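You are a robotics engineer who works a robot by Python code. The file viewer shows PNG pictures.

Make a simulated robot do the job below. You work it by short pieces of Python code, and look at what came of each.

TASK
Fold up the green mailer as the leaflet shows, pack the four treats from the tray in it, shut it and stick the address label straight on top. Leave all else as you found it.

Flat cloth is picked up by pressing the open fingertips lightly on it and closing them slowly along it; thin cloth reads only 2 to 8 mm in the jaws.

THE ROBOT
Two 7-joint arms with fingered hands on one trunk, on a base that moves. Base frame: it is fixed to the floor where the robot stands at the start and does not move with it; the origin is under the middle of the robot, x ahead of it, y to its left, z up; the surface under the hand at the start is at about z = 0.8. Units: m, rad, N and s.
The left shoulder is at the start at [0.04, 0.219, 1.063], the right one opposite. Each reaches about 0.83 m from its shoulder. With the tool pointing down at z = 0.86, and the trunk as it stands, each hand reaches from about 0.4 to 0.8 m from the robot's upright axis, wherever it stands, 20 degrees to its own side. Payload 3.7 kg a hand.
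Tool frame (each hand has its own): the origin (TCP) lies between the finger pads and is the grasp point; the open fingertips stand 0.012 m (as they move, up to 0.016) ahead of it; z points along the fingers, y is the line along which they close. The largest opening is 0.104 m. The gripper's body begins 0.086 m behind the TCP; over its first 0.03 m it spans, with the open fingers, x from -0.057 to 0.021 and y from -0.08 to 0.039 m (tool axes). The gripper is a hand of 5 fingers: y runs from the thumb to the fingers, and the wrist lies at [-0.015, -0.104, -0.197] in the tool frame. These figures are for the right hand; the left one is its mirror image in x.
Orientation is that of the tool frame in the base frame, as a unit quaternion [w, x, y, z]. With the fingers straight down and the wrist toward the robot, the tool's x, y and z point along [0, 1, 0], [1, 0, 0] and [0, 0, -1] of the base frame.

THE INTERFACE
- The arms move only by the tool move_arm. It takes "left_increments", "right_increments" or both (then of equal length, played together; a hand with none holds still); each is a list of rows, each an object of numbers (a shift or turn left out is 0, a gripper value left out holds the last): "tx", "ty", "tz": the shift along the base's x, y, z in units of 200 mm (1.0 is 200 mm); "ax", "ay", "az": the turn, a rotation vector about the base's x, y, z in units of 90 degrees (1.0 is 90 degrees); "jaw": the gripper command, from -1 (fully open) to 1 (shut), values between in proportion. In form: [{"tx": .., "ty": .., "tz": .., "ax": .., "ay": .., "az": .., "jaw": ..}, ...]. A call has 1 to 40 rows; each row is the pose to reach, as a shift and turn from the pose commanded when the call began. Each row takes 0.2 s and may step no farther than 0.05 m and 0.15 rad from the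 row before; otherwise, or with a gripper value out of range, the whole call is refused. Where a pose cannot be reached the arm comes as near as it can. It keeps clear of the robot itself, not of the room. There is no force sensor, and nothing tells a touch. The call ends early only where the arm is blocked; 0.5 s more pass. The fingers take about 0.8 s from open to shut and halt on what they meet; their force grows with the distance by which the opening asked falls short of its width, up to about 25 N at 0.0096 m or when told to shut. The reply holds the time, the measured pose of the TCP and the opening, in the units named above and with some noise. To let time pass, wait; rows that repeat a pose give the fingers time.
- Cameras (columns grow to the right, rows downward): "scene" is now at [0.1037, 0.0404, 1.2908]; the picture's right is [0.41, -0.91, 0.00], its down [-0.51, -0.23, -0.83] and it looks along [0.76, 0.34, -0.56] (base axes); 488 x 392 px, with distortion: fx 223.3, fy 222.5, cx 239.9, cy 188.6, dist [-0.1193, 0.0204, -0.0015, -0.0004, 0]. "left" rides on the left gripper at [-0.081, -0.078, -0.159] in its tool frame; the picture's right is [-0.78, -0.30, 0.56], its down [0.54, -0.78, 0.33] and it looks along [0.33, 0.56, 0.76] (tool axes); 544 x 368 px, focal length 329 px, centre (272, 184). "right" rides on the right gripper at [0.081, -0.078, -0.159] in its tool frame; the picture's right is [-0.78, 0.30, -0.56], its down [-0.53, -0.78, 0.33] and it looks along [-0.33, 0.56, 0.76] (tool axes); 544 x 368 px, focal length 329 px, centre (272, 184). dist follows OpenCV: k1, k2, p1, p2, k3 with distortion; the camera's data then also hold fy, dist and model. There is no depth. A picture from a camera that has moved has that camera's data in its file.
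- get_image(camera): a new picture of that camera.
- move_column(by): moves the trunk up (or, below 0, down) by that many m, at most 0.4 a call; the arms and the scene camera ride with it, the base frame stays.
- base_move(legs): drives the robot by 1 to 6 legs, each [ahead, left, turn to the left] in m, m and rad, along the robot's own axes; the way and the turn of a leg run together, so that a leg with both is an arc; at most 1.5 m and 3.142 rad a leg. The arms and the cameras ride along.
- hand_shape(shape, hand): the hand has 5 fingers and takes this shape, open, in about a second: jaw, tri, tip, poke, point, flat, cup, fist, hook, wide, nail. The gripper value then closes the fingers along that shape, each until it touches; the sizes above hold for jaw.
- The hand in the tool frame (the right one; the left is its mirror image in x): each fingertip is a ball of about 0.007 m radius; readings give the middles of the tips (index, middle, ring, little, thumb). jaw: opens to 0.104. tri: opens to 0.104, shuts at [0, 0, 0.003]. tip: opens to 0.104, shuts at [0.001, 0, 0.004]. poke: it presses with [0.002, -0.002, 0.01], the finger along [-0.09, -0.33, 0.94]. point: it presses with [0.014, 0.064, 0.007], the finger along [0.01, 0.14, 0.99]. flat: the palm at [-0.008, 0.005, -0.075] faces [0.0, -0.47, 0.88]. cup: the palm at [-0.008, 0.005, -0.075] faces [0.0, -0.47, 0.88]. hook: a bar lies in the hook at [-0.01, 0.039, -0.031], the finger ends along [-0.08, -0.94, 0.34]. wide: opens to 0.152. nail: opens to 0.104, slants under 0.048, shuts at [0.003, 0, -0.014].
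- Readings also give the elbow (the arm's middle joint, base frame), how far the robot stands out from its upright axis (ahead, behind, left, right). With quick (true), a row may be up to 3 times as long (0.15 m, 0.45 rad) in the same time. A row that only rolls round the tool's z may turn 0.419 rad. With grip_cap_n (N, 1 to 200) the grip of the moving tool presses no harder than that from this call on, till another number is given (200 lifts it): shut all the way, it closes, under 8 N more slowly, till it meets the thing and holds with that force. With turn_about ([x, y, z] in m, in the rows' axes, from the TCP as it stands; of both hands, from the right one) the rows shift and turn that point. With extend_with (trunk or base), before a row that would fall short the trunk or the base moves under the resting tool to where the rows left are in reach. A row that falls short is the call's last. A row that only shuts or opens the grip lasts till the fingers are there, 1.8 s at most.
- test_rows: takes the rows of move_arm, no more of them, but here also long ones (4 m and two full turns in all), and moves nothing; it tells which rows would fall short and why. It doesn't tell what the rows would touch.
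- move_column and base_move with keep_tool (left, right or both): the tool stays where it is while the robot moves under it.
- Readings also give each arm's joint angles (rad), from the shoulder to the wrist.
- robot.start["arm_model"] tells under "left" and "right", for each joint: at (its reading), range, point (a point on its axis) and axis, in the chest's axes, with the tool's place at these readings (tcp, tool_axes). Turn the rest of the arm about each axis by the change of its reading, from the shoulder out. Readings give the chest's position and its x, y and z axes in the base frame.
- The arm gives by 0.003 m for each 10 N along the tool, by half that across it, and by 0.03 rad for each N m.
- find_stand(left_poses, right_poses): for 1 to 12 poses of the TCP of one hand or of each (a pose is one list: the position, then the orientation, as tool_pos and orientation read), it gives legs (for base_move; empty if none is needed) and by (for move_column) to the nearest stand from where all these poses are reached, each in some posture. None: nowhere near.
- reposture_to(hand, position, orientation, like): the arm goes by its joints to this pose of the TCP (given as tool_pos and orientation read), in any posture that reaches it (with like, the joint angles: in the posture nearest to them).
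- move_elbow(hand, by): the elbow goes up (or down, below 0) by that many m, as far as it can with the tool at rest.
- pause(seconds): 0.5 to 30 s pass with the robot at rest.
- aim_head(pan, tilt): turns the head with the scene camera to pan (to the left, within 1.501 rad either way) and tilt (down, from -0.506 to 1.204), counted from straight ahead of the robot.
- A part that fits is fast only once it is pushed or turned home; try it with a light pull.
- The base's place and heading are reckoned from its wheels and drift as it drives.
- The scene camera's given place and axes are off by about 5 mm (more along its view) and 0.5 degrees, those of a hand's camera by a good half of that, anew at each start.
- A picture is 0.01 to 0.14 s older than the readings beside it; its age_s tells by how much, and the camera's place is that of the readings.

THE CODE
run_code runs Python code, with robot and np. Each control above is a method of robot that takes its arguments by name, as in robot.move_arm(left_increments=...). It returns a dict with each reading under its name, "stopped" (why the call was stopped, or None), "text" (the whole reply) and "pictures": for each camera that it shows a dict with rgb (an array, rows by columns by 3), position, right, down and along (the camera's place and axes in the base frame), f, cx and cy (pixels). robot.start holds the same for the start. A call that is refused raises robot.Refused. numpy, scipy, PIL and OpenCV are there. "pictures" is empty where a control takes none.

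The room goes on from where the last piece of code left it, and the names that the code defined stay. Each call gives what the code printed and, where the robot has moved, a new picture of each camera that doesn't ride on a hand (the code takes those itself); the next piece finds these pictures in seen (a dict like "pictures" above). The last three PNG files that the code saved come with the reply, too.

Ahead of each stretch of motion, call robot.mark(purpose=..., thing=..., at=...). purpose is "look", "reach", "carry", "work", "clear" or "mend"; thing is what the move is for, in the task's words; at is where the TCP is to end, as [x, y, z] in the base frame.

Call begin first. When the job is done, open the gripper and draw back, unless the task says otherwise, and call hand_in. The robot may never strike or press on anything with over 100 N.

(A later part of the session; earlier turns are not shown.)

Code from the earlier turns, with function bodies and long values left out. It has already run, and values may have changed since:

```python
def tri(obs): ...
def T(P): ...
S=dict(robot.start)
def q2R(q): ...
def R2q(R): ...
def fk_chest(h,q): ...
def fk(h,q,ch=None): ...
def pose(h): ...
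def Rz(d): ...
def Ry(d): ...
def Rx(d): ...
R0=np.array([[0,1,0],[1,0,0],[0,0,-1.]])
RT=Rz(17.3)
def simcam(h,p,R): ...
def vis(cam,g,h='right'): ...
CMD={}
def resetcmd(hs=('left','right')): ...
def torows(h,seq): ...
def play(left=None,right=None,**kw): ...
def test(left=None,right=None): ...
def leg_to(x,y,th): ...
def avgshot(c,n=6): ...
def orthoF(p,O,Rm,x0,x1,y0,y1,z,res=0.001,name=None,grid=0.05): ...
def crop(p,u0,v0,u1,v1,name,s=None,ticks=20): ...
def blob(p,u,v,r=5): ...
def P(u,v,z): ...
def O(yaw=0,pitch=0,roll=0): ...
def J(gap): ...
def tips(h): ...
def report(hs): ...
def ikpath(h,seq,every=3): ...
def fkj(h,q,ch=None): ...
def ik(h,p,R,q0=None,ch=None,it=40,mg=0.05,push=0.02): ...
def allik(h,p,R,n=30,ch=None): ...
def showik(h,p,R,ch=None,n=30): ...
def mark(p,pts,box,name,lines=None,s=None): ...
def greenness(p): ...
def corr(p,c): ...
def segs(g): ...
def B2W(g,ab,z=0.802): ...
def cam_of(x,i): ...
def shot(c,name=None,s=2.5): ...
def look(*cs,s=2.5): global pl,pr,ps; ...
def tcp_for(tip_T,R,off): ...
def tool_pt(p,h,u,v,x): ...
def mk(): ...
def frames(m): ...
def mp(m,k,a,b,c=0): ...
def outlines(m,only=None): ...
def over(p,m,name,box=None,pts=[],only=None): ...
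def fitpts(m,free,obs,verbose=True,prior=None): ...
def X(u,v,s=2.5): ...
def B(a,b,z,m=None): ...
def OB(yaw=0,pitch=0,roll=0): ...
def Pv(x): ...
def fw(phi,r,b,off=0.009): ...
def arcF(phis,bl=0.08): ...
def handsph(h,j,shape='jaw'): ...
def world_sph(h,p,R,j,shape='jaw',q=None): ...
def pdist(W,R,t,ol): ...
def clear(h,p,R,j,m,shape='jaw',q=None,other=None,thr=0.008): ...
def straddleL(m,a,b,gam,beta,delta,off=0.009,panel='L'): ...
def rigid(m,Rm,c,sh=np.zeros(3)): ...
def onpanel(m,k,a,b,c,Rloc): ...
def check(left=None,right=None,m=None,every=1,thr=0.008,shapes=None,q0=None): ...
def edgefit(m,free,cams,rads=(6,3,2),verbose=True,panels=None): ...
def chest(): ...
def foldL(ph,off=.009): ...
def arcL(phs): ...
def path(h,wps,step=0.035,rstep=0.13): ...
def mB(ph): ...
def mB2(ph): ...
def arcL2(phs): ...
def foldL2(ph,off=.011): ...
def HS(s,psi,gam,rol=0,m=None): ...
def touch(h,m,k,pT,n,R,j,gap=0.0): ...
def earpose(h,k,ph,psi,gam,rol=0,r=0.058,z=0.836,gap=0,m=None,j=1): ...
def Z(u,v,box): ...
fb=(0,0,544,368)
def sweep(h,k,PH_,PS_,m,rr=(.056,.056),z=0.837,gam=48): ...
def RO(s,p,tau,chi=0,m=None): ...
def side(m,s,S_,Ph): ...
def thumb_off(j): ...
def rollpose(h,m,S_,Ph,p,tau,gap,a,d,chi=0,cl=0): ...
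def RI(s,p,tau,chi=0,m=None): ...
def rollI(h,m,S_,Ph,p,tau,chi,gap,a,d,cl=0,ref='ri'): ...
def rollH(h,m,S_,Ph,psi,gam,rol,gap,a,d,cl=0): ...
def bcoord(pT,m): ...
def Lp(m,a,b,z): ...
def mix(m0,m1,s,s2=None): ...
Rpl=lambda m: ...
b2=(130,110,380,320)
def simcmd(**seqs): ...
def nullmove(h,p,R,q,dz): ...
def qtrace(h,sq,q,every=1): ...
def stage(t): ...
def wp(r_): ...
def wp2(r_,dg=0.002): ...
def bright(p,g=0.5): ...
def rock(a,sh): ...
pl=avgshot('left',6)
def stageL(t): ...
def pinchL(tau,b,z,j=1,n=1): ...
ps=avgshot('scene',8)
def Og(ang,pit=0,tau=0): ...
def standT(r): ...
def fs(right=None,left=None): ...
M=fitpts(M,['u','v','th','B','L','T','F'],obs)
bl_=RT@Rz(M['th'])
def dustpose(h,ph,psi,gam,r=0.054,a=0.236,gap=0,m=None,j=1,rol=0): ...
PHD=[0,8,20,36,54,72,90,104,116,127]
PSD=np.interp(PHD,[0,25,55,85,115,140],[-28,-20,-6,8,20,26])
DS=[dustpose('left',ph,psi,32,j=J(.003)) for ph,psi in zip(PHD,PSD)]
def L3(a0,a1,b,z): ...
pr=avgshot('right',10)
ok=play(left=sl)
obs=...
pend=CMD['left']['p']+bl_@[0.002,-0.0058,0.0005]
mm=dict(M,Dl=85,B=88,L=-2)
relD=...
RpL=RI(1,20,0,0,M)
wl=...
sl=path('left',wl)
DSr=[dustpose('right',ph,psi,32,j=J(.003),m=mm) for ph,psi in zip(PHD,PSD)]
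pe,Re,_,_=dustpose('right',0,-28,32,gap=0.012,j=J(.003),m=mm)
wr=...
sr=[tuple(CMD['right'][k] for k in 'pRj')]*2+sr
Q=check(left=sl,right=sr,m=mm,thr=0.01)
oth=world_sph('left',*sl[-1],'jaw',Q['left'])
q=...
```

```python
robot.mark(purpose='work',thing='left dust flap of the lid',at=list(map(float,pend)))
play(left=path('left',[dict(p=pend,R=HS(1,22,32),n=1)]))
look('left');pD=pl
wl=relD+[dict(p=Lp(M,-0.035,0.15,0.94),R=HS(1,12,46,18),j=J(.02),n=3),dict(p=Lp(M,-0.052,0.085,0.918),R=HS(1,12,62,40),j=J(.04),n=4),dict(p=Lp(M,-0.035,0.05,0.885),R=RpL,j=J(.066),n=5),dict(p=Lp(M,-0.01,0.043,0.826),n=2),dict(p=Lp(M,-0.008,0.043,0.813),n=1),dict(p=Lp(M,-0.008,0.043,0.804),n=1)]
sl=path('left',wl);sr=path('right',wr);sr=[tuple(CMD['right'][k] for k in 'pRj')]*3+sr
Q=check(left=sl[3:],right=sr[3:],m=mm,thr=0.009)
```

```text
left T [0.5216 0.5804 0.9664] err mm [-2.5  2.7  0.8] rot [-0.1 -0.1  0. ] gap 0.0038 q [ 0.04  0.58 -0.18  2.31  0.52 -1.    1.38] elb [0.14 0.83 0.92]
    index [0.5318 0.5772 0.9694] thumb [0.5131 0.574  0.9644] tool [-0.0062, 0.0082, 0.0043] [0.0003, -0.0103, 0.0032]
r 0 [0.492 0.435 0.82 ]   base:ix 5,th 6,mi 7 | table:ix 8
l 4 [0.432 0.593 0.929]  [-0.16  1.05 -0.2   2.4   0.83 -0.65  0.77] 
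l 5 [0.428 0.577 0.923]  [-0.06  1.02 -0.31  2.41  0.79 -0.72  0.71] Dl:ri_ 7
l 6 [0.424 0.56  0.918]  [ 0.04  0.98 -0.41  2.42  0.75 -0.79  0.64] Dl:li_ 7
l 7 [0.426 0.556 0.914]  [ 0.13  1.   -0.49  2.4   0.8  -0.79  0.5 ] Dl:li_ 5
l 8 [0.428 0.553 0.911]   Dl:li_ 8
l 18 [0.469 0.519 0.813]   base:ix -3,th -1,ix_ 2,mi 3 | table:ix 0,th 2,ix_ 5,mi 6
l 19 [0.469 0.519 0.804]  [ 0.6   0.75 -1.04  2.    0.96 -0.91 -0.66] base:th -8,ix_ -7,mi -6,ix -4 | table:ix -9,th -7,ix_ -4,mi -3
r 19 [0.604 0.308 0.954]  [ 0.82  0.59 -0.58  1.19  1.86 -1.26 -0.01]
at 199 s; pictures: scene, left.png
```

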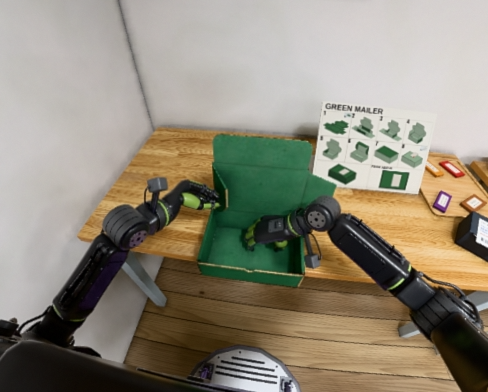

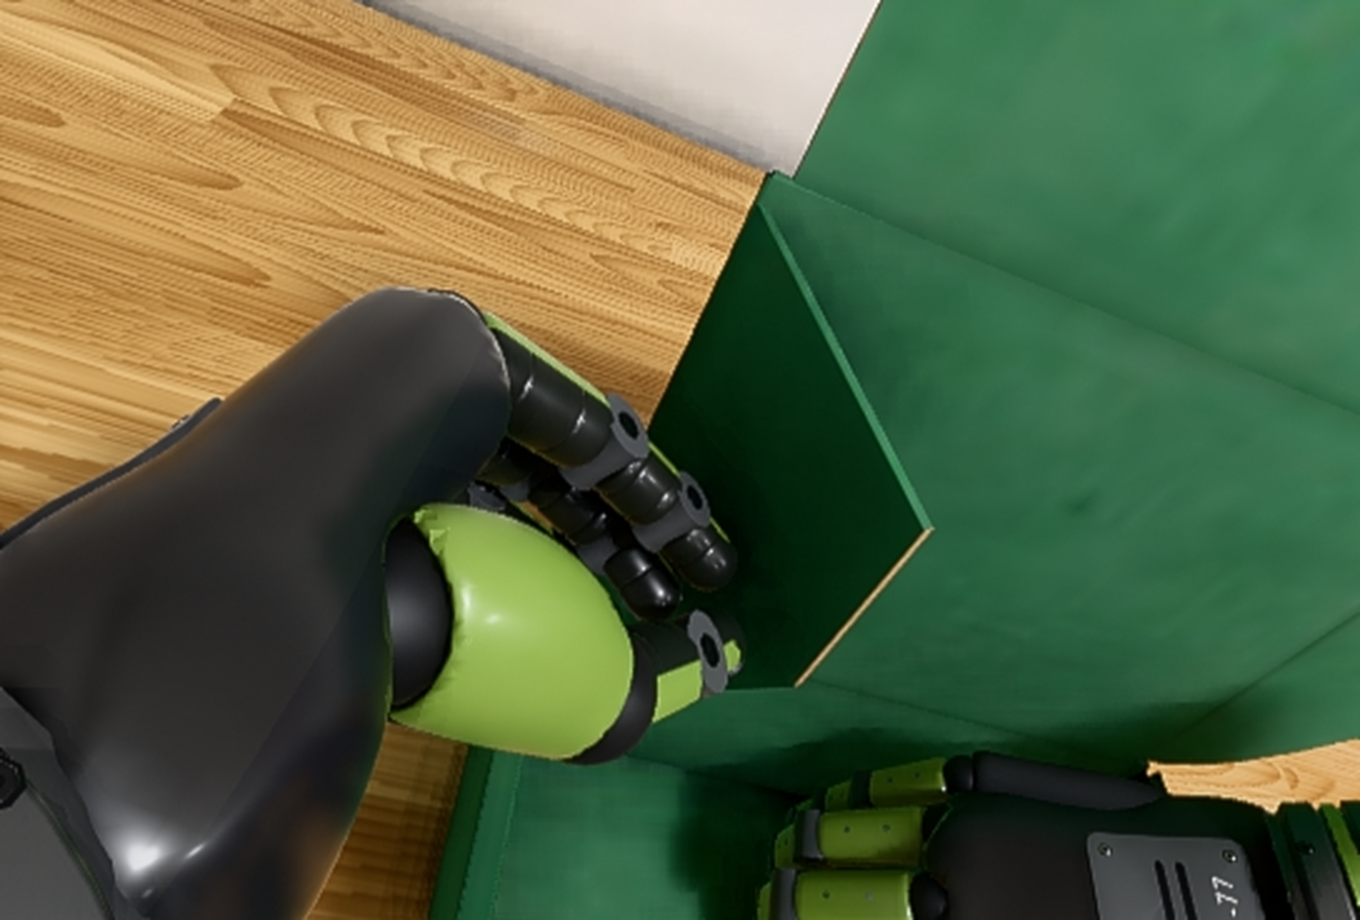

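```python
obs=[(pl,'Dl',0.292,0.19,*X(931,529)),(pl,'Dl',0.236,0.19,*X(797,685)),(pl,'Dl',0.317,0.1165,*X(761,204)),(pl,'L',0.323,0.1165,*X(775,173)),(pl,'B',0.1655,-0.1165,*X(1148,765))]
Mx=fitpts(dict(M,Dl=116),['B','L','Dl'],obs)
wl=relD+[dict(p=Lp(M,-0.038,0.15,0.935),R=HS(1,12,46,15),j=J(.015),n=3),dict(p=Lp(M,-0.055,0.08,0.912),R=HS(1,12,58,28),j=J(.025),n=3),dict(p=Lp(M,-0.045,0.045,0.885),R=RI(1,18,14,35,M),j=J(.045),n=3),dict(p=Lp(M,-0.03,0.038,0.86),R=RpL,j=J(.066),n=4),dict(p=Lp(M,-0.01,0.043,0.824),n=2),dict(p=Lp(M,-0.008,0.043,0.813),n=1),dict(p=Lp(M,-0.008,0.043,0.804),n=1)]
sl=path('left',wl);print(len(sl))
Q=check(left=sl[3:],right=sr[3:],m=mm,thr=0.011)
```

```text
{'B': 88.0361, 'L': -5.1139, 'Dl': 125.3387} [-0.7 -1.4  0.4  0.3  1.3  0.2  0.4  2.6 -3.   0.6]
24
r 0 [0.492 0.435 0.82 ]   base:ix 5,th 6,mi 7,ix_ 10 | table:ix 8,th 9,mi 10
l 3 [0.432 0.602 0.927]  [-0.26  0.98 -0.1   2.42  0.77 -0.69  0.92] 
l 4 [0.426 0.579 0.92 ]  [-0.16  0.93 -0.23  2.44  0.67 -0.79  0.89] 
l 5 [0.421 0.555 0.912]  [-0.06  0.86 -0.36  2.46  0.57 -0.89  0.85] 
l 6 [0.423 0.549 0.907]  [-0.01  0.87 -0.42  2.44  0.56 -0.86  0.75] F:th 11
l 7 [0.425 0.544 0.903]  [ 0.04  0.88 -0.49  2.43  0.54 -0.84  0.65] F:th_ 8,th 9
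l 8 [0.427 0.538 0.898]  [ 0.09  0.89 -0.55  2.41  0.53 -0.82  0.54] F:th_ 6,th 9
l 9 [0.428 0.532 0.894]  [ 0.14  0.89 -0.62  2.4   0.53 -0.81  0.44] F:th_ 5
l 10 [0.43  0.526 0.889]   F:th_ 4
l 11 [0.432 0.52  0.885]   F:th_ 5
l 12 [0.435 0.519 0.88 ]   F:th_ 9
l 18 [0.467 0.519 0.824]   base:ix 8,th 10
l 19 [0.469 0.519 0.813]   base:ix -3,th -1,ix_ 2,mi 3 | table:ix 0,th 2,ix_ 5,mi 6
r 19 [0.604 0.308 0.954]  [ 0.82  0.59 -0.58  1.19  1.86 -1.26 -0.01] 
l 20 [0.469 0.519 0.804]  [ 0.68  0.78 -1.15  2.    0.97 -0.86 -0.61] base:th -8,ix_ -7,mi -6,ix -4 | Rl:th_ 10 | Il:th_ 10 | table:ix -9,th -7,ix_ -4,mi -3
at 199 s; pictures: none, as the robot has not moved
```

```python
wl=relD+[dict(p=Lp(M,-0.036,0.15,0.935),R=HS(1,6,46,15),j=J(.015),n=3),dict(p=Lp(M,-0.05,0.075,0.914),R=HS(1,2,58,28),j=J(.02),n=3),dict(p=Lp(M,-0.033,0.035,0.892),R=RI(1,14,14,35,M),j=J(.04),n=3),dict(p=Lp(M,-0.024,0.032,0.86),R=RpL,j=J(.066),n=4),dict(p=Lp(M,-0.01,0.043,0.824),n=2),dict(p=Lp(M,-0.008,0.043,0.813),n=1),dict(p=Lp(M,-0.008,0.043,0.804),n=1)]
sl=path('left',wl);print(len(sl))
Q=check(left=sl[3:],right=sr[3:],m=mm,thr=0.011)
```

```text
23
r 0 [0.492 0.435 0.82 ]   base:ix 5,th 6,mi 7,ix_ 10 | table:ix 8,th 9,mi 10
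l 4 [0.431 0.575 0.921]   Dl:mi_ 7,ri_ 10
l 5 [0.426 0.55  0.914]   Dl:li_ 7
l 6 [0.43  0.542 0.91 ]   Dl:li_ 3,palm_ 10
l 7 [0.433 0.535 0.905]   Dl:li_ 6,palm_ 10
l 17 [0.467 0.519 0.824]   base:ix 8,th 10
l 18 [0.469 0.519 0.813]   base:ix -3,th -1,ix_ 2,mi 3 | table:ix 0,th 2,ix_ 5,mi 6
l 19 [0.469 0.519 0.804]  [ 0.64  0.77 -1.09  2.    0.97 -0.89 -0.63] base:th -8,ix_ -7,mi -6,ix -4 | Rl:th_ 10 | Il:th_ 10 | table:ix -9,th -7,ix_ -4,mi -3
r 19 [0.604 0.308 0.954]  [ 0.82  0.59 -0.58  1.19  1.86 -1.26 -0.01]
at 199 s; pictures: none, as the robot has not moved
```

```python
wl=relD+[dict(p=Lp(M,-0.04,0.15,0.933),R=HS(1,8,46,12),j=J(.012),n=3),dict(p=Lp(M,-0.052,0.055,0.91),R=HS(1,5,56,22),j=J(.016),n=3),dict(p=Lp(M,-0.035,0.018,0.89),R=RI(1,16,14,38,M),j=J(.04),n=3),dict(p=Lp(M,-0.024,0.02,0.858),R=RpL,j=J(.066),n=4),dict(p=Lp(M,-0.01,0.03,0.824),n=2),dict(p=Lp(M,-0.008,0.03,0.813),n=1),dict(p=Lp(M,-0.008,0.03,0.804),n=1)]
sl=path('left',wl);print(len(sl))
import io,contextlib
def chk(**kw):
    b=io.StringIO()
    with contextlib.redirect_stdout(b):Q=check(**kw)
    print(b.getvalue());return Q,b.getvalue()
Q,txt=chk(left=sl[3:],right=sr[3:],m=mm,thr=0.008)
if 'Dl:' not in txt and 'F:' not in txt and 'other' not in txt and 'ERR' not in txt:
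    robot.mark(purpose='reach',thing='right dust flap of the lid',at=list(map(float,pe)))
    play(left=sl,right=sr)
    look('left','right','scene');over(pl,mm,'left');over(pr,mm,'right');over(ps,mm,'scene',box=b2)
```

```text
25
r 0 [0.492 0.435 0.82 ]   base:ix 5,th 6,mi 7
l 4 [0.428 0.562 0.918]  [-0.06  0.91 -0.31  2.41  0.72 -0.81  0.89] 
l 5 [0.425 0.53  0.91 ]  [ 0.04  0.81 -0.44  2.41  0.62 -0.92  0.85] 
l 6 [0.428 0.524 0.907]  [ 0.09  0.8  -0.5   2.4   0.6  -0.92  0.76] 
l 19 [0.467 0.506 0.824]   base:ix 8
r 19 [0.604 0.308 0.954]  [ 0.82  0.59 -0.58  1.19  1.86 -1.26 -0.01] 
l 20 [0.469 0.506 0.813]   base:ix -3,th -1,ix_ 2,mi 3 | table:ix 0,th 2,ix_ 5,mi 6
l 21 [0.469 0.506 0.804]  [ 0.7   0.75 -1.17  1.99  0.94 -0.86 -0.57] base:th -8,ix_ -7,mi -6,ix -4 | table:ix -9,th -7,ix_ -4,mi -3

left T [0.4669 0.5041 0.8164] err mm [-2.2 -2.1 12.4] rot [-1.4 -0.3 -0.4] gap 0.0638 q [ 0.67  0.75 -1.11  2.01  0.95 -0.89 -0.59] elb [0.26 0.86 1.  ]
    index [0.4636 0.4665 0.8117] thumb [0.4686 0.5447 0.8129] tool [-0.0055, 0.0374, 0.0039] [0.0012, -0.0407, 0.0031]
right T [0.6032 0.309  0.9514] err mm [-0.4  0.9 -3. ] rot [-0.4  0.2  0.3] gap 0.0022 q [ 0.81  0.57 -0.54  1.18  1.82 -1.29 -0.01] elb [0.31 0.06 1.01]
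    index [0.6081 0.3187 0.9538] thumb [0.5941 0.3065 0.9489] tool [0.0053, 0.009, 0.0038] [-0.001, -0.0091, 0.0033]
at 204 s; pictures: scene, left.png, right.png, scene.png
```

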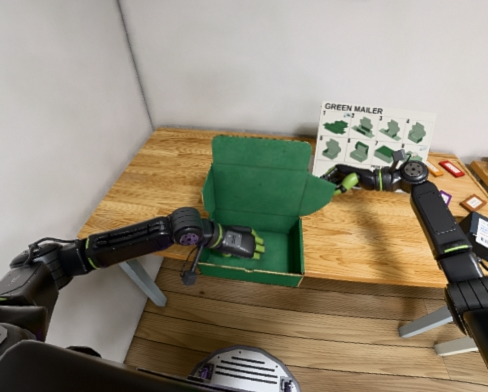

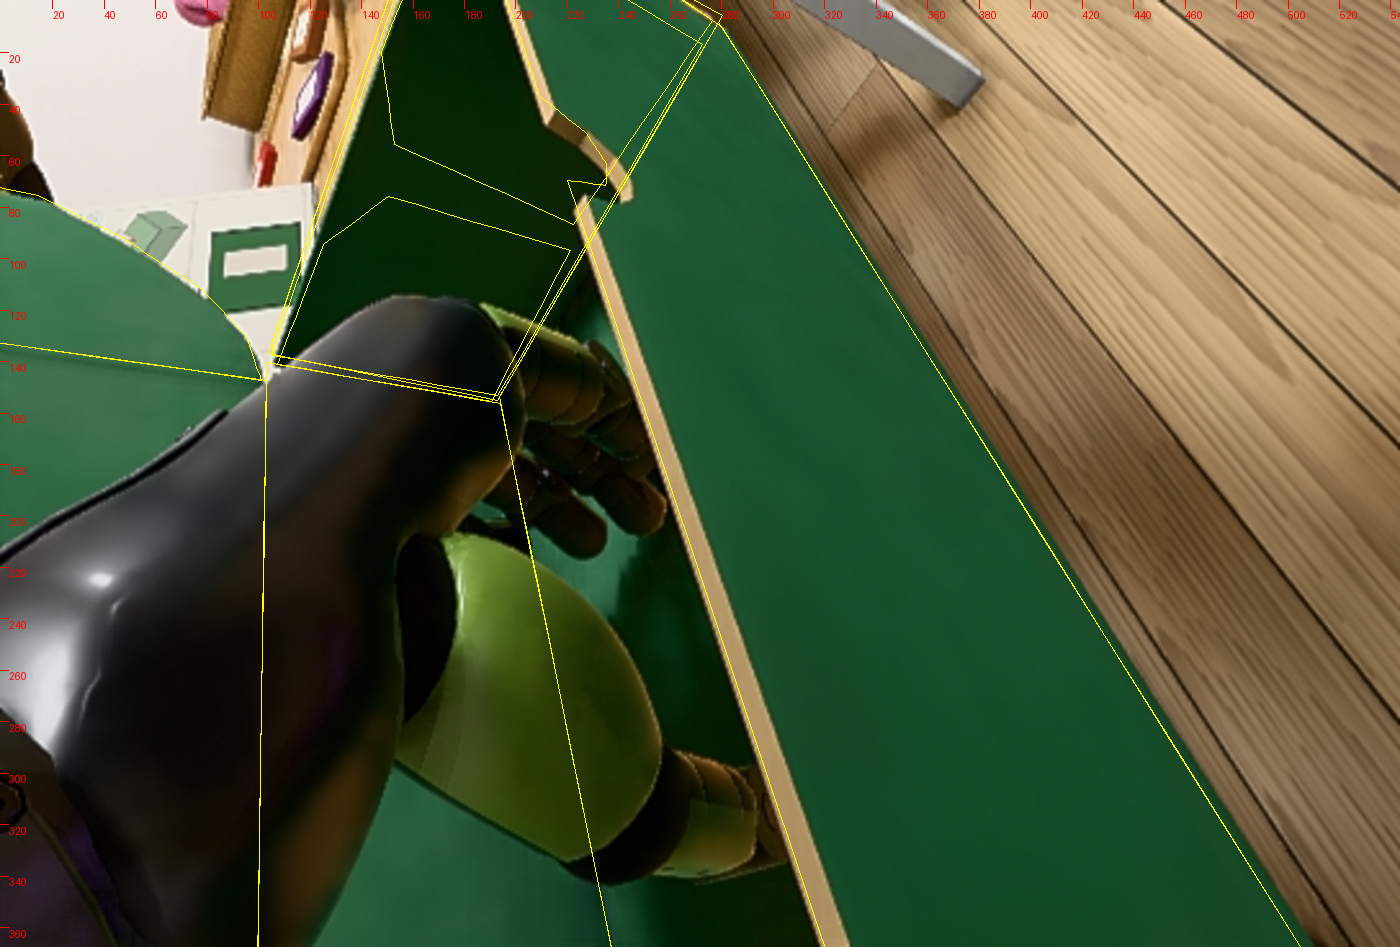

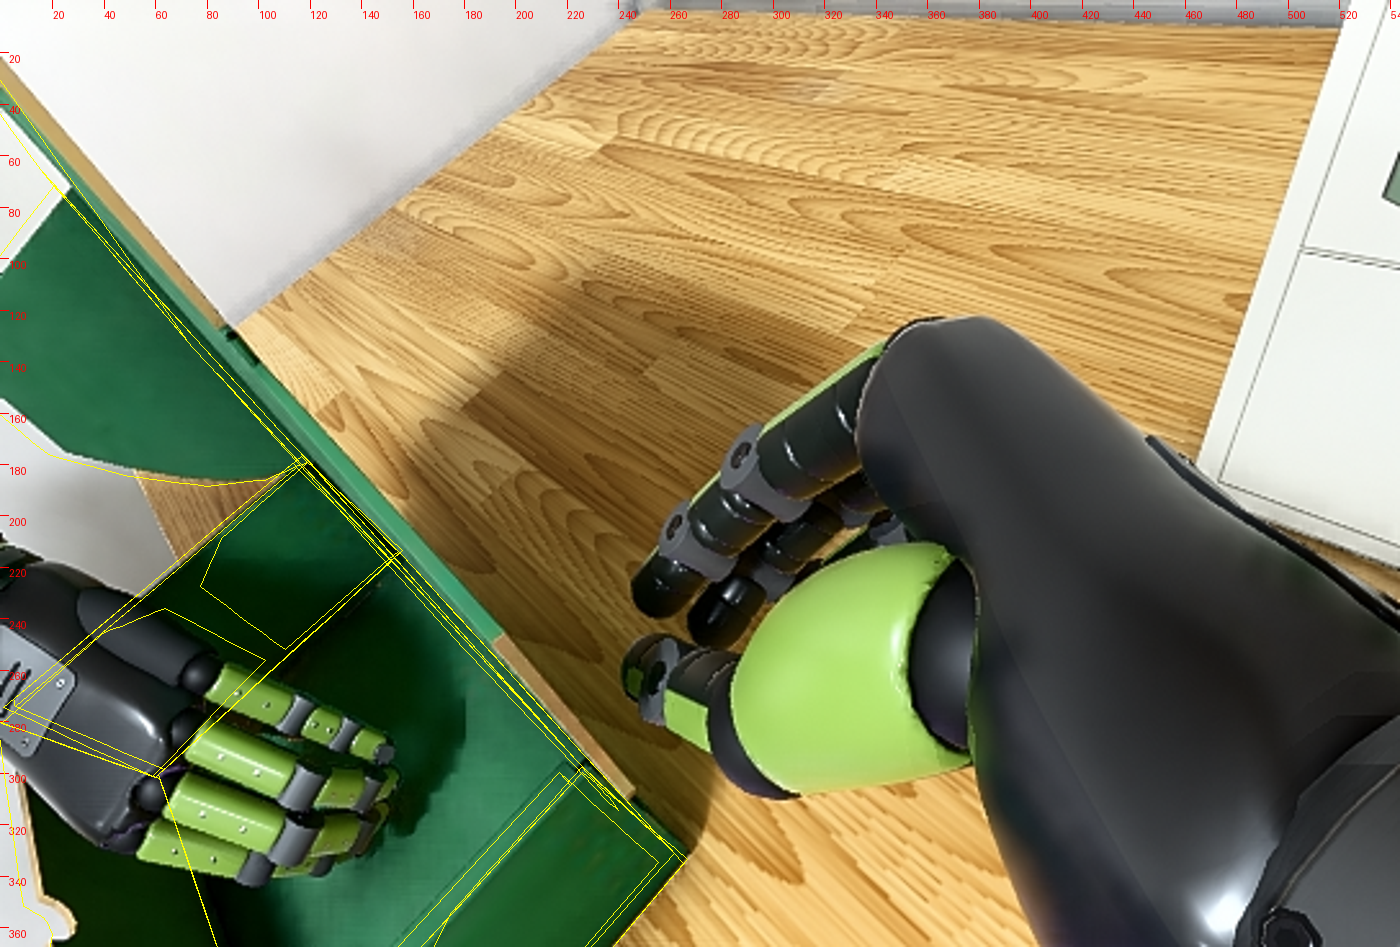

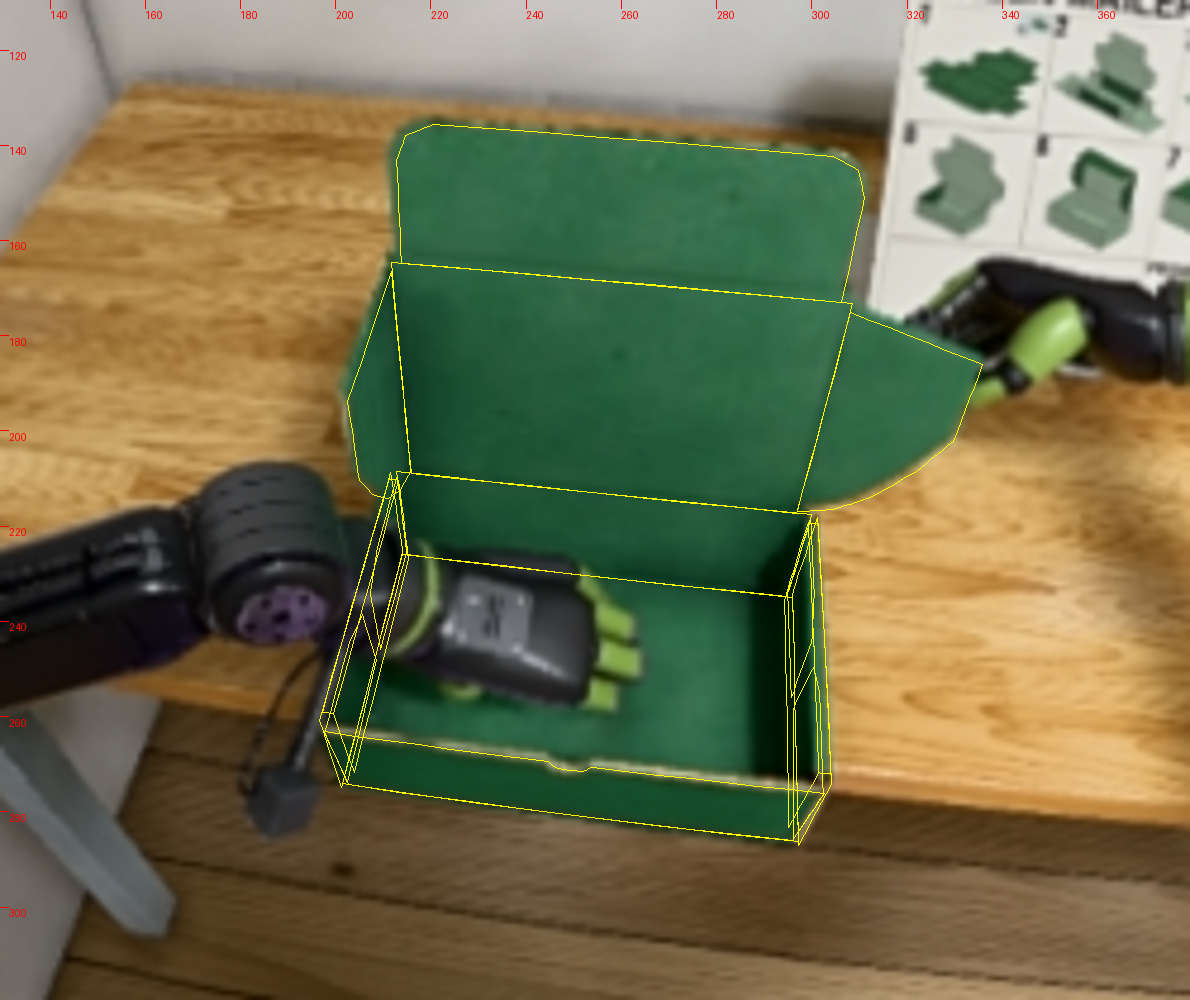

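```python
pendR=DSr[-2][0]+bl_@[0.002,0.0058,0.0005]
robot.mark(purpose='work',thing='right dust flap of the lid',at=list(map(float,pendR)))
play(right=path('right',[dict(p=d[0]+[0,0,0.002],R=d[1],n=1) for d in DSr[1:-1]]+[dict(p=pendR+[0,0,0.002],R=HS(-1,22,32),n=1)]))
look('left','right','scene');Mx=dict(mm,Dr=125,L=-5);over(pr,Mx,'right');over(ps,Mx,'scene',box=b2)
```

```text
right T [0.5255 0.3774 0.9679] err mm [-2.2  0.7  0.3] rot [0.2 0.1 0.1] gap 0.0042 q [ 0.22  0.53 -0.46  2.27  0.35 -1.04  1.53] elb [0.18 0.07 0.92]
    index [0.5353 0.3801 0.9707] thumb [0.517  0.3832 0.9667] tool [0.0056, 0.0082, 0.0036] [0.0002, -0.01, 0.0027]
at 207 s; pictures: scene, left.png, right.png, scene.png
```

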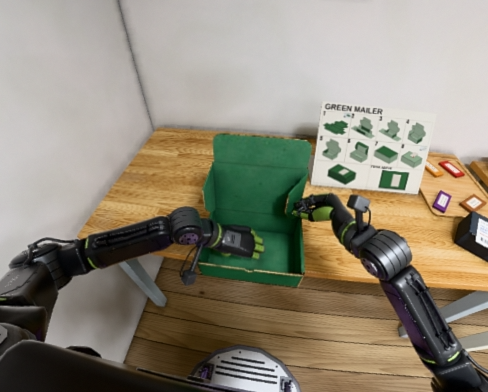

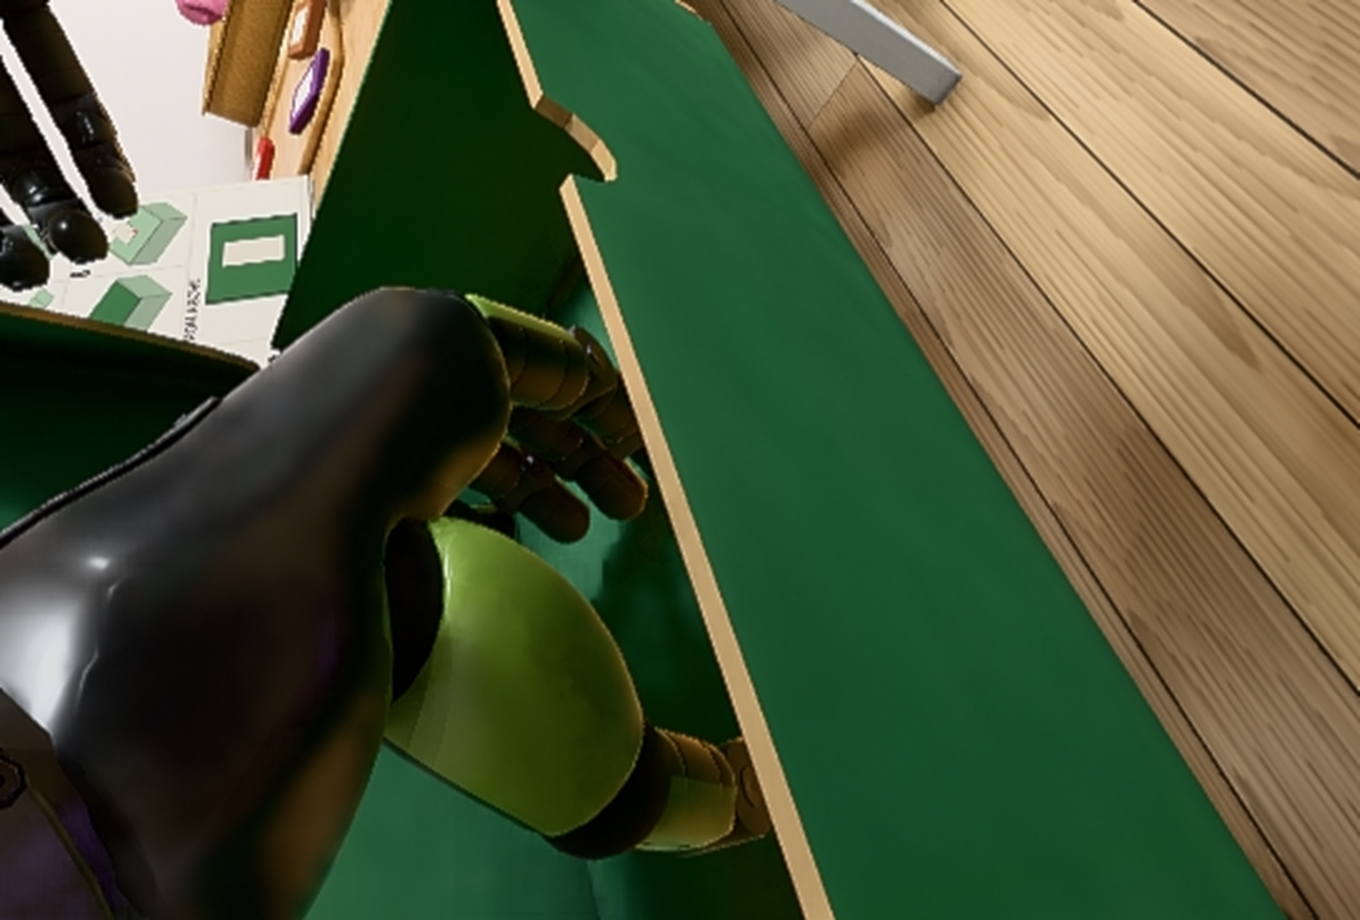

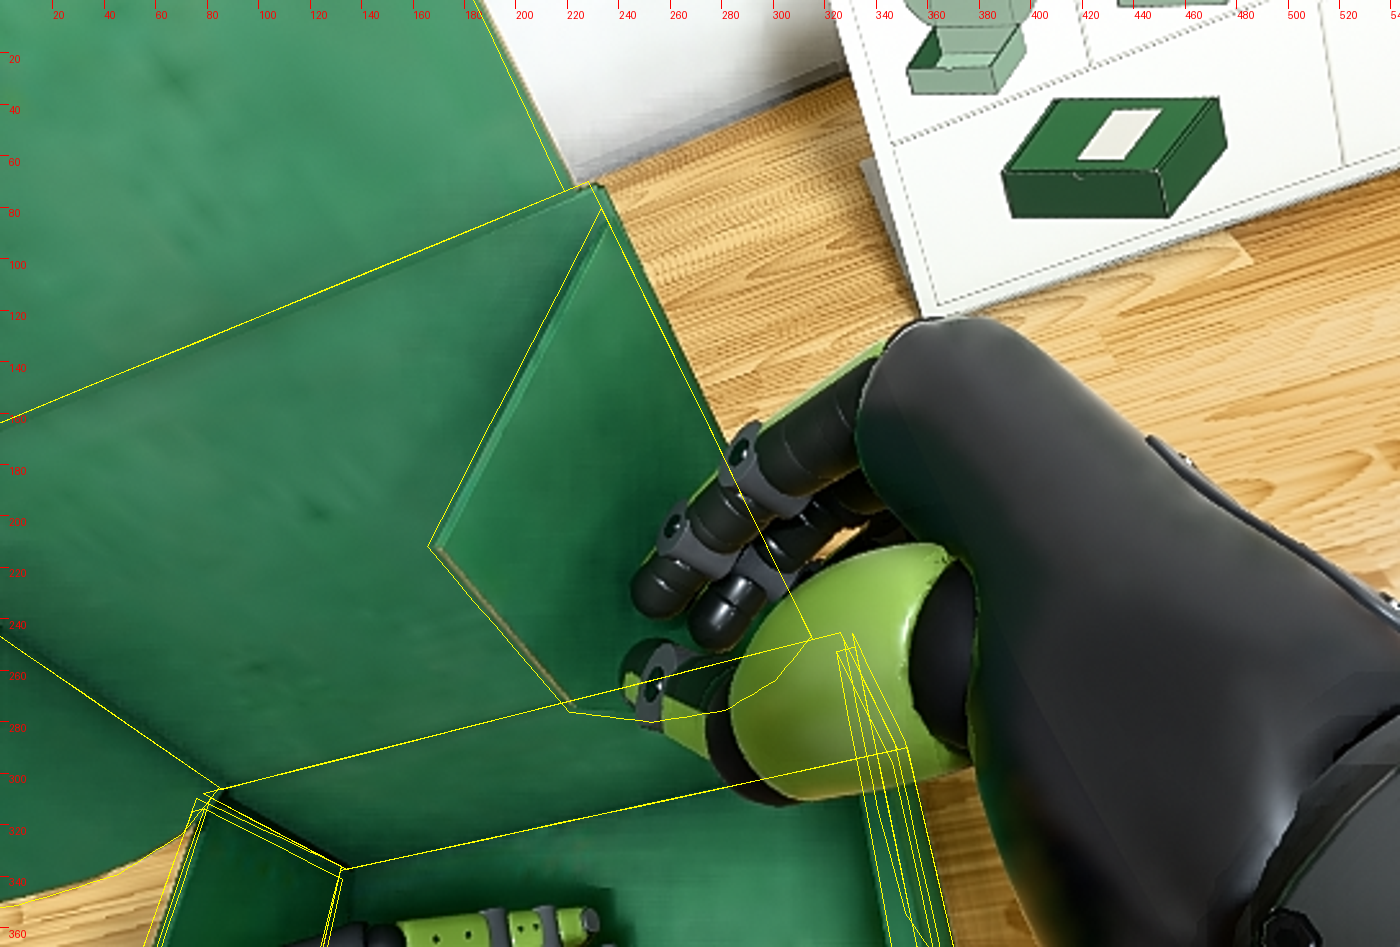

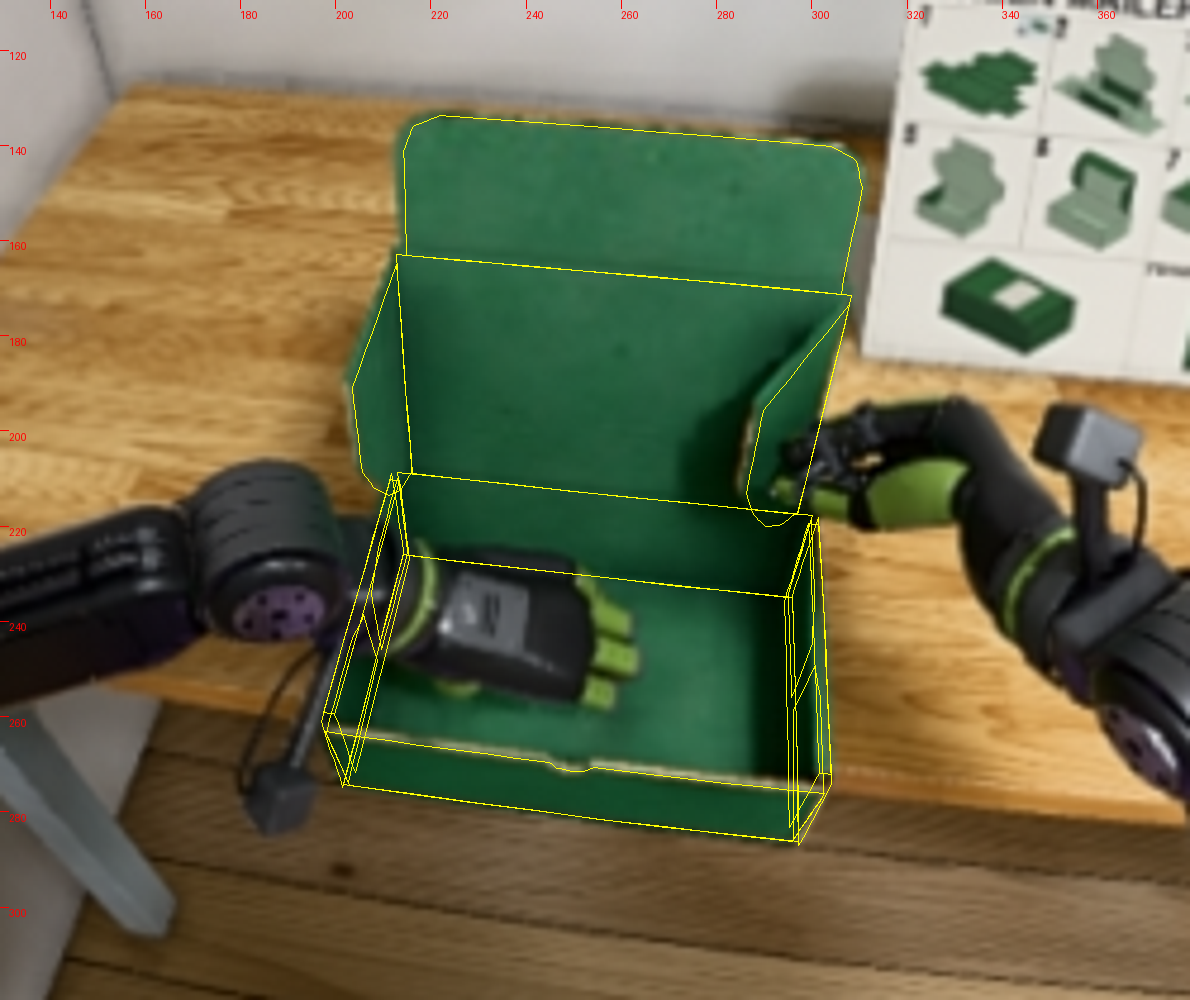

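```python
M=dict(M,B=87.5,L=-2,T=-5,Dl=83,Dr=83)
def tuckpose(Tq,pit,r=0.06,b=-0.045,m=None,yaw=0):
    m=dict(m or M,T=Tq);return RT@mp(m,'T',0.323+r,b),RT@Rz(m['th']+yaw)@Ry(-pit)@R0,m
TP=[tuckpose(t,p_) for t,p_ in((-5,36),(8,40),(22,46),(36,52),(50,59),(64,66),(77,72),(90,77))]
relDr=[dict(p=dustpose('right',ph,psi,32,gap=0,j=J(.003),m=mm)[0]+bl_@[0,db,0.002],R=HS(-1,psi,32),n=1) for ph,psi,db in((112,18,0),(95,12,0),(85,10,-0.016))]
p0_,R0_,_=TP[0]
wr=relDr+[dict(p=Lp(M,0.0,-0.16,1.02),R=HS(-1,25,36,5),n=2),dict(p=Lp(M,0.005,-0.12,1.11),R=HS(-1,50,44,25),j=J(.02),n=4),dict(p=p0_-R0_[:,2]*0.055+[0,0,0.004],R=R0_,j=J(.045),n=5),dict(p=p0_,n=3)]
sr=path('right',wr);print(len(sr),np.round(T(HS(-1,50,44,25)[:,1]),2),np.round(T(R0_[:,1]),2))
Q=check(right=sr,m=M,thr=0.011)
q=Q['right'];oth=world_sph('left',*[CMD['left'][k] for k in'pRj'],'jaw',np.array(S['left_joint angles']))
for p,R,m_ in TP:
    q,e=ik('right',p,R,q);print(m_['T'],np.round(bcoord(T(p),M),3),'e%.3f'%e,np.round(q,2),np.round(T(fkj('right',q)[2][3]),2),clear('right',p,R,J(.003),m_,'jaw',q,oth,0.006))
```

```text
18 [ 0.82 -0.49  0.3 ] [0.81 0.01 0.59]
r 0 [0.524 0.367 0.967]   Dr:mi_ -8,ix_ -7,th_ -6,ri -3
r 1 [0.518 0.352 0.963]   Dr:th_ -8,ix -7,th -6,ix_ -4
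r 4 [0.481 0.316 1.02 ] ERR 0.011 [ 0.21  0.83 -0.3   2.46  0.56 -1.07  1.59] 
r 5 [0.482 0.326 1.042] ERR 0.024 [ 0.38  0.76 -0.38  2.46  0.54 -1.26  1.58] 
r 6 [0.483 0.336 1.065] ERR 0.033 [ 0.55  0.58 -0.43  2.46  0.46 -1.55  1.53] 
r 7 [0.484 0.346 1.087] ERR 0.035 [ 0.68  0.35 -0.48  2.46  0.26 -1.86  1.43] 
r 8 [0.485 0.356 1.11 ] ERR 0.030 [ 1.07  0.52 -0.88  2.46  0.35 -1.96  1.83] 
r 9 [0.496 0.369 1.117] ERR 0.014 [ 1.12  0.5  -0.95  2.46  0.3  -1.96  1.75] 
r 10 [0.508 0.382 1.124]  [ 1.18  0.5  -1.03  2.46  0.27 -1.94  1.69] 
r 11 [0.519 0.395 1.131]  [ 1.27  0.46 -1.09  2.39  0.28 -1.94  1.61] 
r 12 [0.53  0.407 1.137]  [ 1.35  0.42 -1.15  2.31  0.3  -1.92  1.53] 
r 13 [0.542 0.42  1.144]  [ 1.43  0.38 -1.21  2.24  0.32 -1.9   1.45] 
r 17 [0.585 0.433 1.103]  [ 1.43  0.37 -1.38  2.08  0.23 -1.72  1.42] T:th 10,li 10
-5 [ 0.107 -0.045  1.103] e0.000 [ 1.43  0.37 -1.38  2.08  0.23 -1.72  1.42] [0.4  0.13 1.15] T:th -5,li -4,ri_ -3,ri -2
8 [ 0.093 -0.045  1.103] e0.000 [ 1.43  0.37 -1.43  2.15  0.14 -1.77  1.46] [0.4  0.13 1.15] T:li -7,th -3,ri -1,li_ -1
22 [ 0.079 -0.045  1.101] e0.000 [ 1.41  0.37 -1.51  2.22 -0.01 -1.82  1.51] [0.4  0.13 1.14] T:li -7,th -2,li_ -1,ri -1
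36 [ 0.066 -0.045  1.095] e0.000 [ 1.39  0.36 -1.61  2.26 -0.19 -1.87  1.55] [0.4  0.13 1.13] T:li -5,th -1,ri -0,li_ -0
50 [ 0.054 -0.045  1.085] e0.000 [ 1.35  0.35 -1.73  2.27 -0.41 -1.92  1.57] [0.4  0.13 1.11] T:li -3,th -1,ri -0,ix 1
64 [ 0.045 -0.045  1.074] e0.000 [ 1.29  0.34 -1.83  2.24 -0.63 -1.94  1.59] [0.39 0.14 1.1 ] T:li -1,th -0,ri 0,ix 1
77 [ 0.04  -0.045  1.061] e0.000 [ 1.23  0.33 -1.89  2.18 -0.82 -1.95  1.6 ] [0.39 0.14 1.08] T:ix 0,mi 0,ri 0,th 0
90 [ 0.037 -0.045  1.048] e0.000 [ 1.16  0.33 -1.93  2.11 -0.98 -1.93  1.62] [0.38 0.14 1.06] T:ix -0,mi -0,ri 0,th 1
at 207 s; pictures: none, as the robot has not moved
```

```python
def tuckpose(Tq,pit,sig=24,r=0.058,b=-0.045,m=None):
    m=dict(m or M,T=Tq);return RT@mp(m,'T',0.323+r,b),RT@Rz(m['th'])@Ry(-pit)@Rx(sig)@R0,m
TP=[tuckpose(t,p_) for t,p_ in((-5,27),(8,35),(22,43),(36,51),(50,59),(64,66),(77,72),(90,77))]
p0_,R0_,_=TP[0]
wr=relDr+[dict(p=Lp(M,0.045,-0.175,1.01),R=HS(-1,10,36,4),n=2),dict(p=Lp(M,0.07,-0.16,1.10),R=HS(-1,20,44,10),j=J(.02),n=3),dict(p=Lp(M,0.075,-0.115,1.145),R=HS(-1,32,50,18),j=J(.04),n=2),dict(p=p0_-R0_[:,2]*0.045+[0,0,0.006],R=R0_,j=J(.045),n=2),dict(p=p0_,n=3)]
sr=path('right',wr);print(len(sr),np.round(T(HS(-1,32,50,18)[:,1]),2),np.round(T(R0_[:,1]),2))
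Q=check(right=sr,m=M,thr=0.011)
q=Q['right']
for p,R,m_ in TP:
    q,e=ik('right',p,R,q);print(m_['T'],np.round(bcoord(T(p),M),3),'e%.3f'%e,np.round(q,2),np.round(T(fkj('right',q)[2][3]),2),clear('right',p,R,J(.003),m_,'jaw',q,oth,0.006))
```

```text
16 [ 0.94 -0.29  0.2 ] [0.89 0.02 0.45]
r 0 [0.524 0.367 0.967]   Dr:mi_ -8,ix_ -7,th_ -6,ri -3
r 1 [0.518 0.352 0.963]   Dr:th_ -8,ix -7,th -6,ix_ -4
r 15 [0.585 0.433 1.101]  [ 1.11  0.51 -0.97  2.12  0.42 -1.35  1.3 ] 
-5 [ 0.107 -0.045  1.101] e0.000 [ 1.11  0.51 -0.97  2.12  0.42 -1.35  1.3 ] [0.36 0.08 1.07] T:th -3,ix -1,ix_ -0,li 1
8 [ 0.094 -0.045  1.101] e0.000 [ 1.05  0.54 -1.01  2.22  0.22 -1.32  1.34] [0.35 0.08 1.05] T:th -3,ix -0,ix_ 1,li 1
22 [ 0.08  -0.045  1.099] e0.000 [ 0.97  0.57 -1.06  2.29 -0.01 -1.27  1.37] [0.33 0.07 1.04] T:th -2,ix -0,li 1,ix_ 2
36 [ 0.067 -0.045  1.093] e0.000 [ 0.87  0.59 -1.12  2.34 -0.26 -1.2   1.41] [0.32 0.06 1.02] T:th -1,ix 0,li 1,ix_ 2
50 [ 0.056 -0.045  1.084] e0.000 [ 0.77  0.61 -1.16  2.34 -0.55 -1.11  1.47] [0.29 0.06 1.  ] T:th -1,ix 0,li 1,mi 2
64 [ 0.047 -0.045  1.073] e0.000 [ 0.67  0.62 -1.2   2.3  -0.82 -1.03  1.56] [0.27 0.05 0.98] T:th -0,ix 0,li 1,mi 1
77 [ 0.042 -0.045  1.061] e0.000 [ 0.59  0.62 -1.22  2.24 -1.07 -0.97  1.68] [0.25 0.05 0.97] T:ri 0,mi 0,li 0,ix 0
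90 [ 0.039 -0.045  1.048] e0.000 [ 0.54  0.62 -1.23  2.17 -1.29 -0.94  1.81] [0.24 0.05 0.96] T:ri -2,mi -1,li -1,ix -0
at 207 s; pictures: none, as the robot has not moved
```

```python
robot.mark(purpose='reach',thing='tuck flap of the lid',at=list(map(float,p0_)))
play(right=sr)
look('right','scene');over(pr,M,'right');over(ps,M,'scene',box=b2)
```

```text
right T [0.5848 0.4333 1.0981] err mm [-0.3  0.  -2.5] rot [-0.1  0.2 -0. ] gap 0.0438 q [ 1.08  0.49 -0.93  2.13  0.41 -1.38  1.27] elb [0.36 0.09 1.06]
    index [0.611  0.4406 1.1101] thumb [0.5583 0.4344 1.0822] tool [0.0058, 0.0289, 0.0038] [0.0005, -0.0308, 0.0027]
at 211 s; pictures: scene, right.png, scene.png
```

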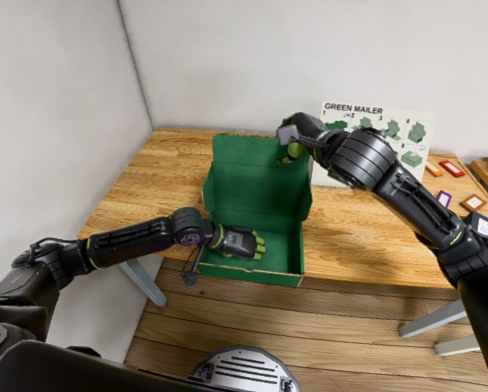

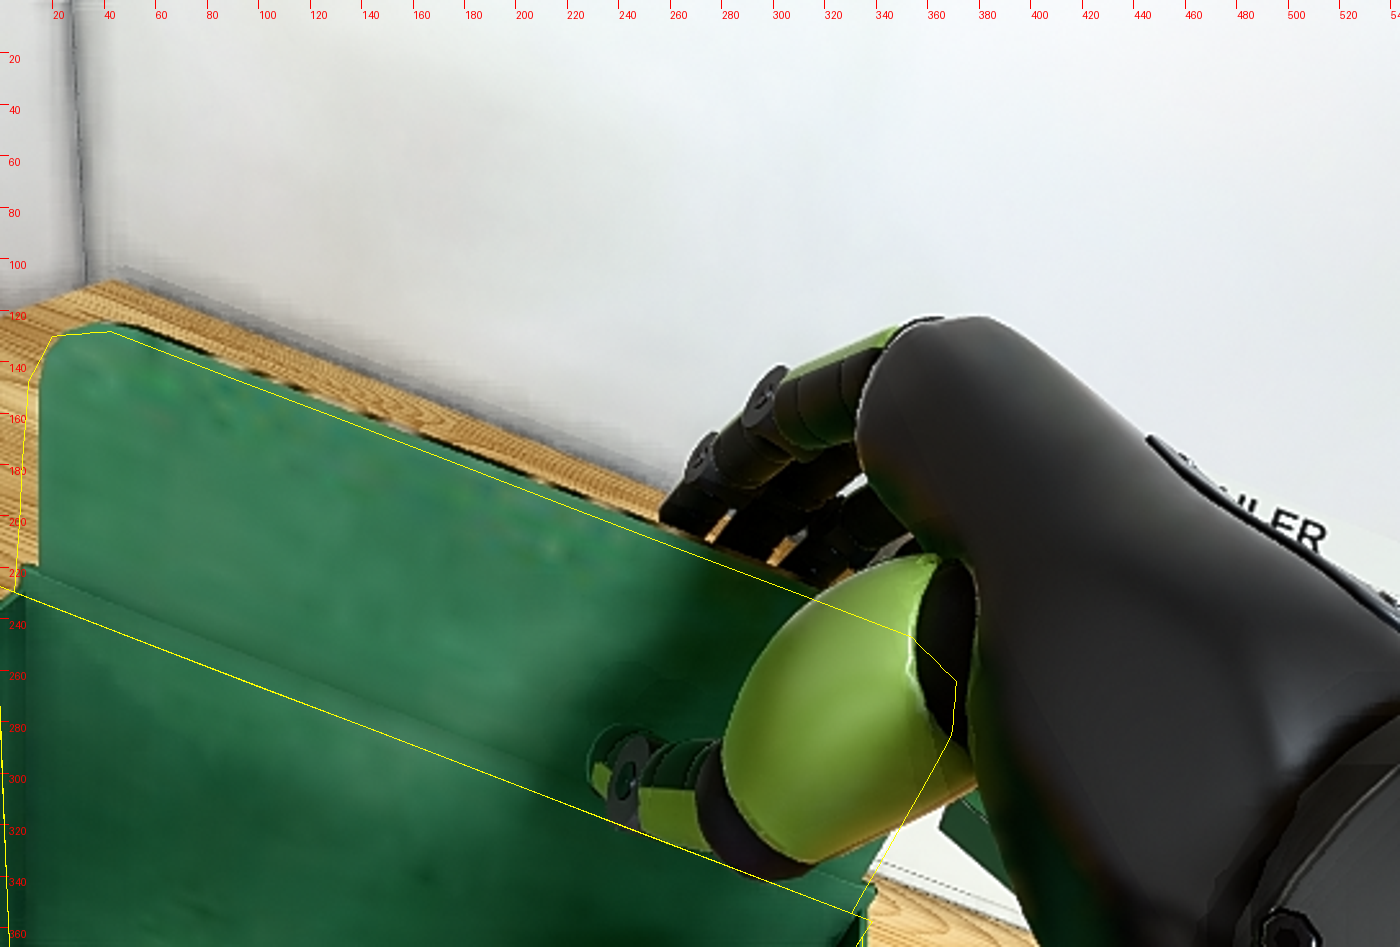

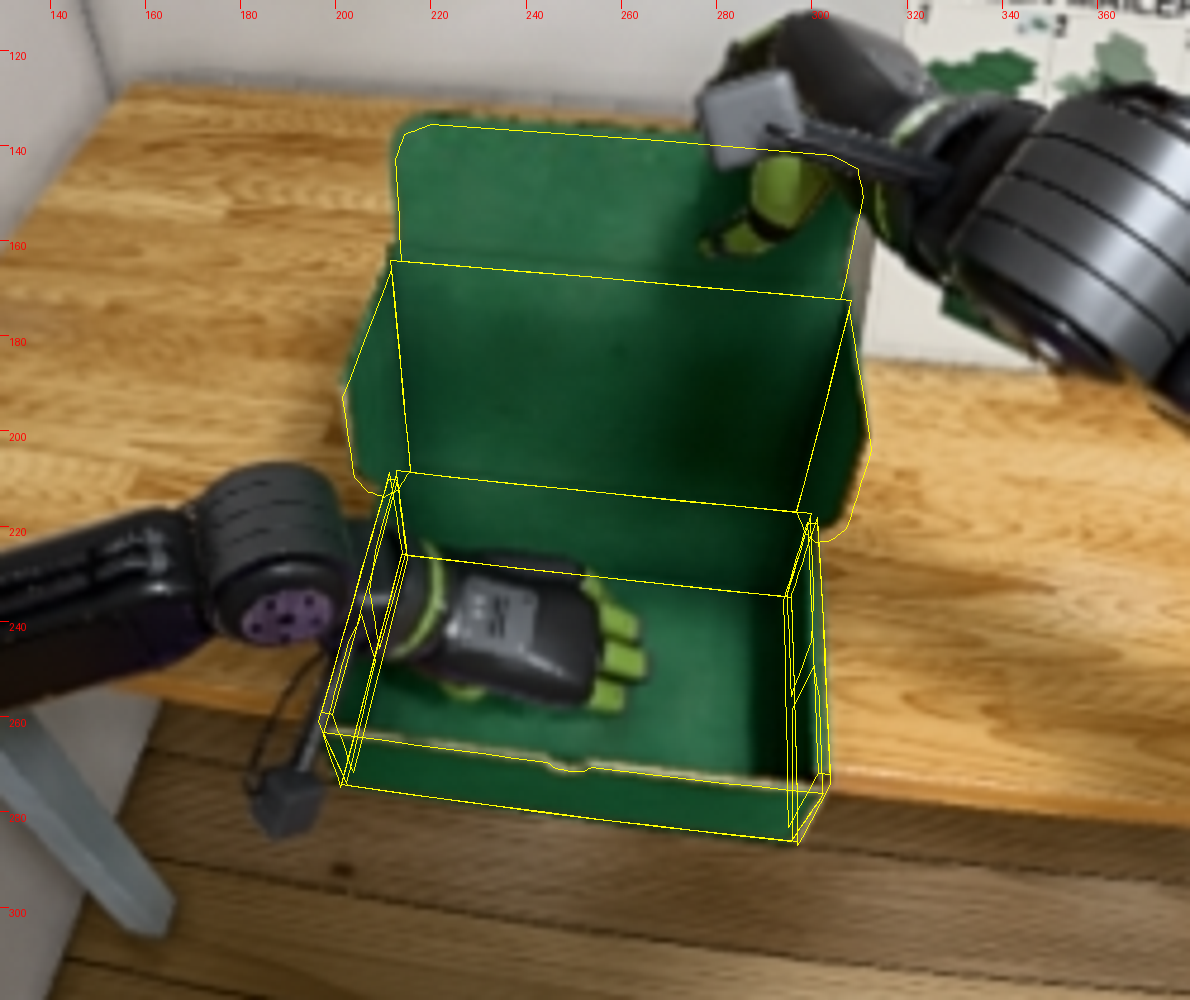

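```python
print(robot.mark(purpose='work',thing='tuck flap of the mailer lid',at=[float(x) for x in TP[-1][0]]))
play(right=[(TP[0][0],TP[0][1],J(0.0))],grip_cap_n=15)
look('right','left')
```

```text
{'pictures': {}}
right T [0.5849 0.4333 1.0978] err mm [-0.2  0.  -2.8] rot [0.  0.6 0.3] gap 0.0013 q [ 1.08  0.49 -0.93  2.12  0.42 -1.38  1.26] elb [0.36 0.09 1.06]
    index [0.5915 0.4396 1.0996] thumb [0.5787 0.434  1.0915] tool [0.0051, 0.0068, 0.0038] [-0.0004, -0.0084, 0.003]
at 214 s; pictures: scene, right.png, left.png
```

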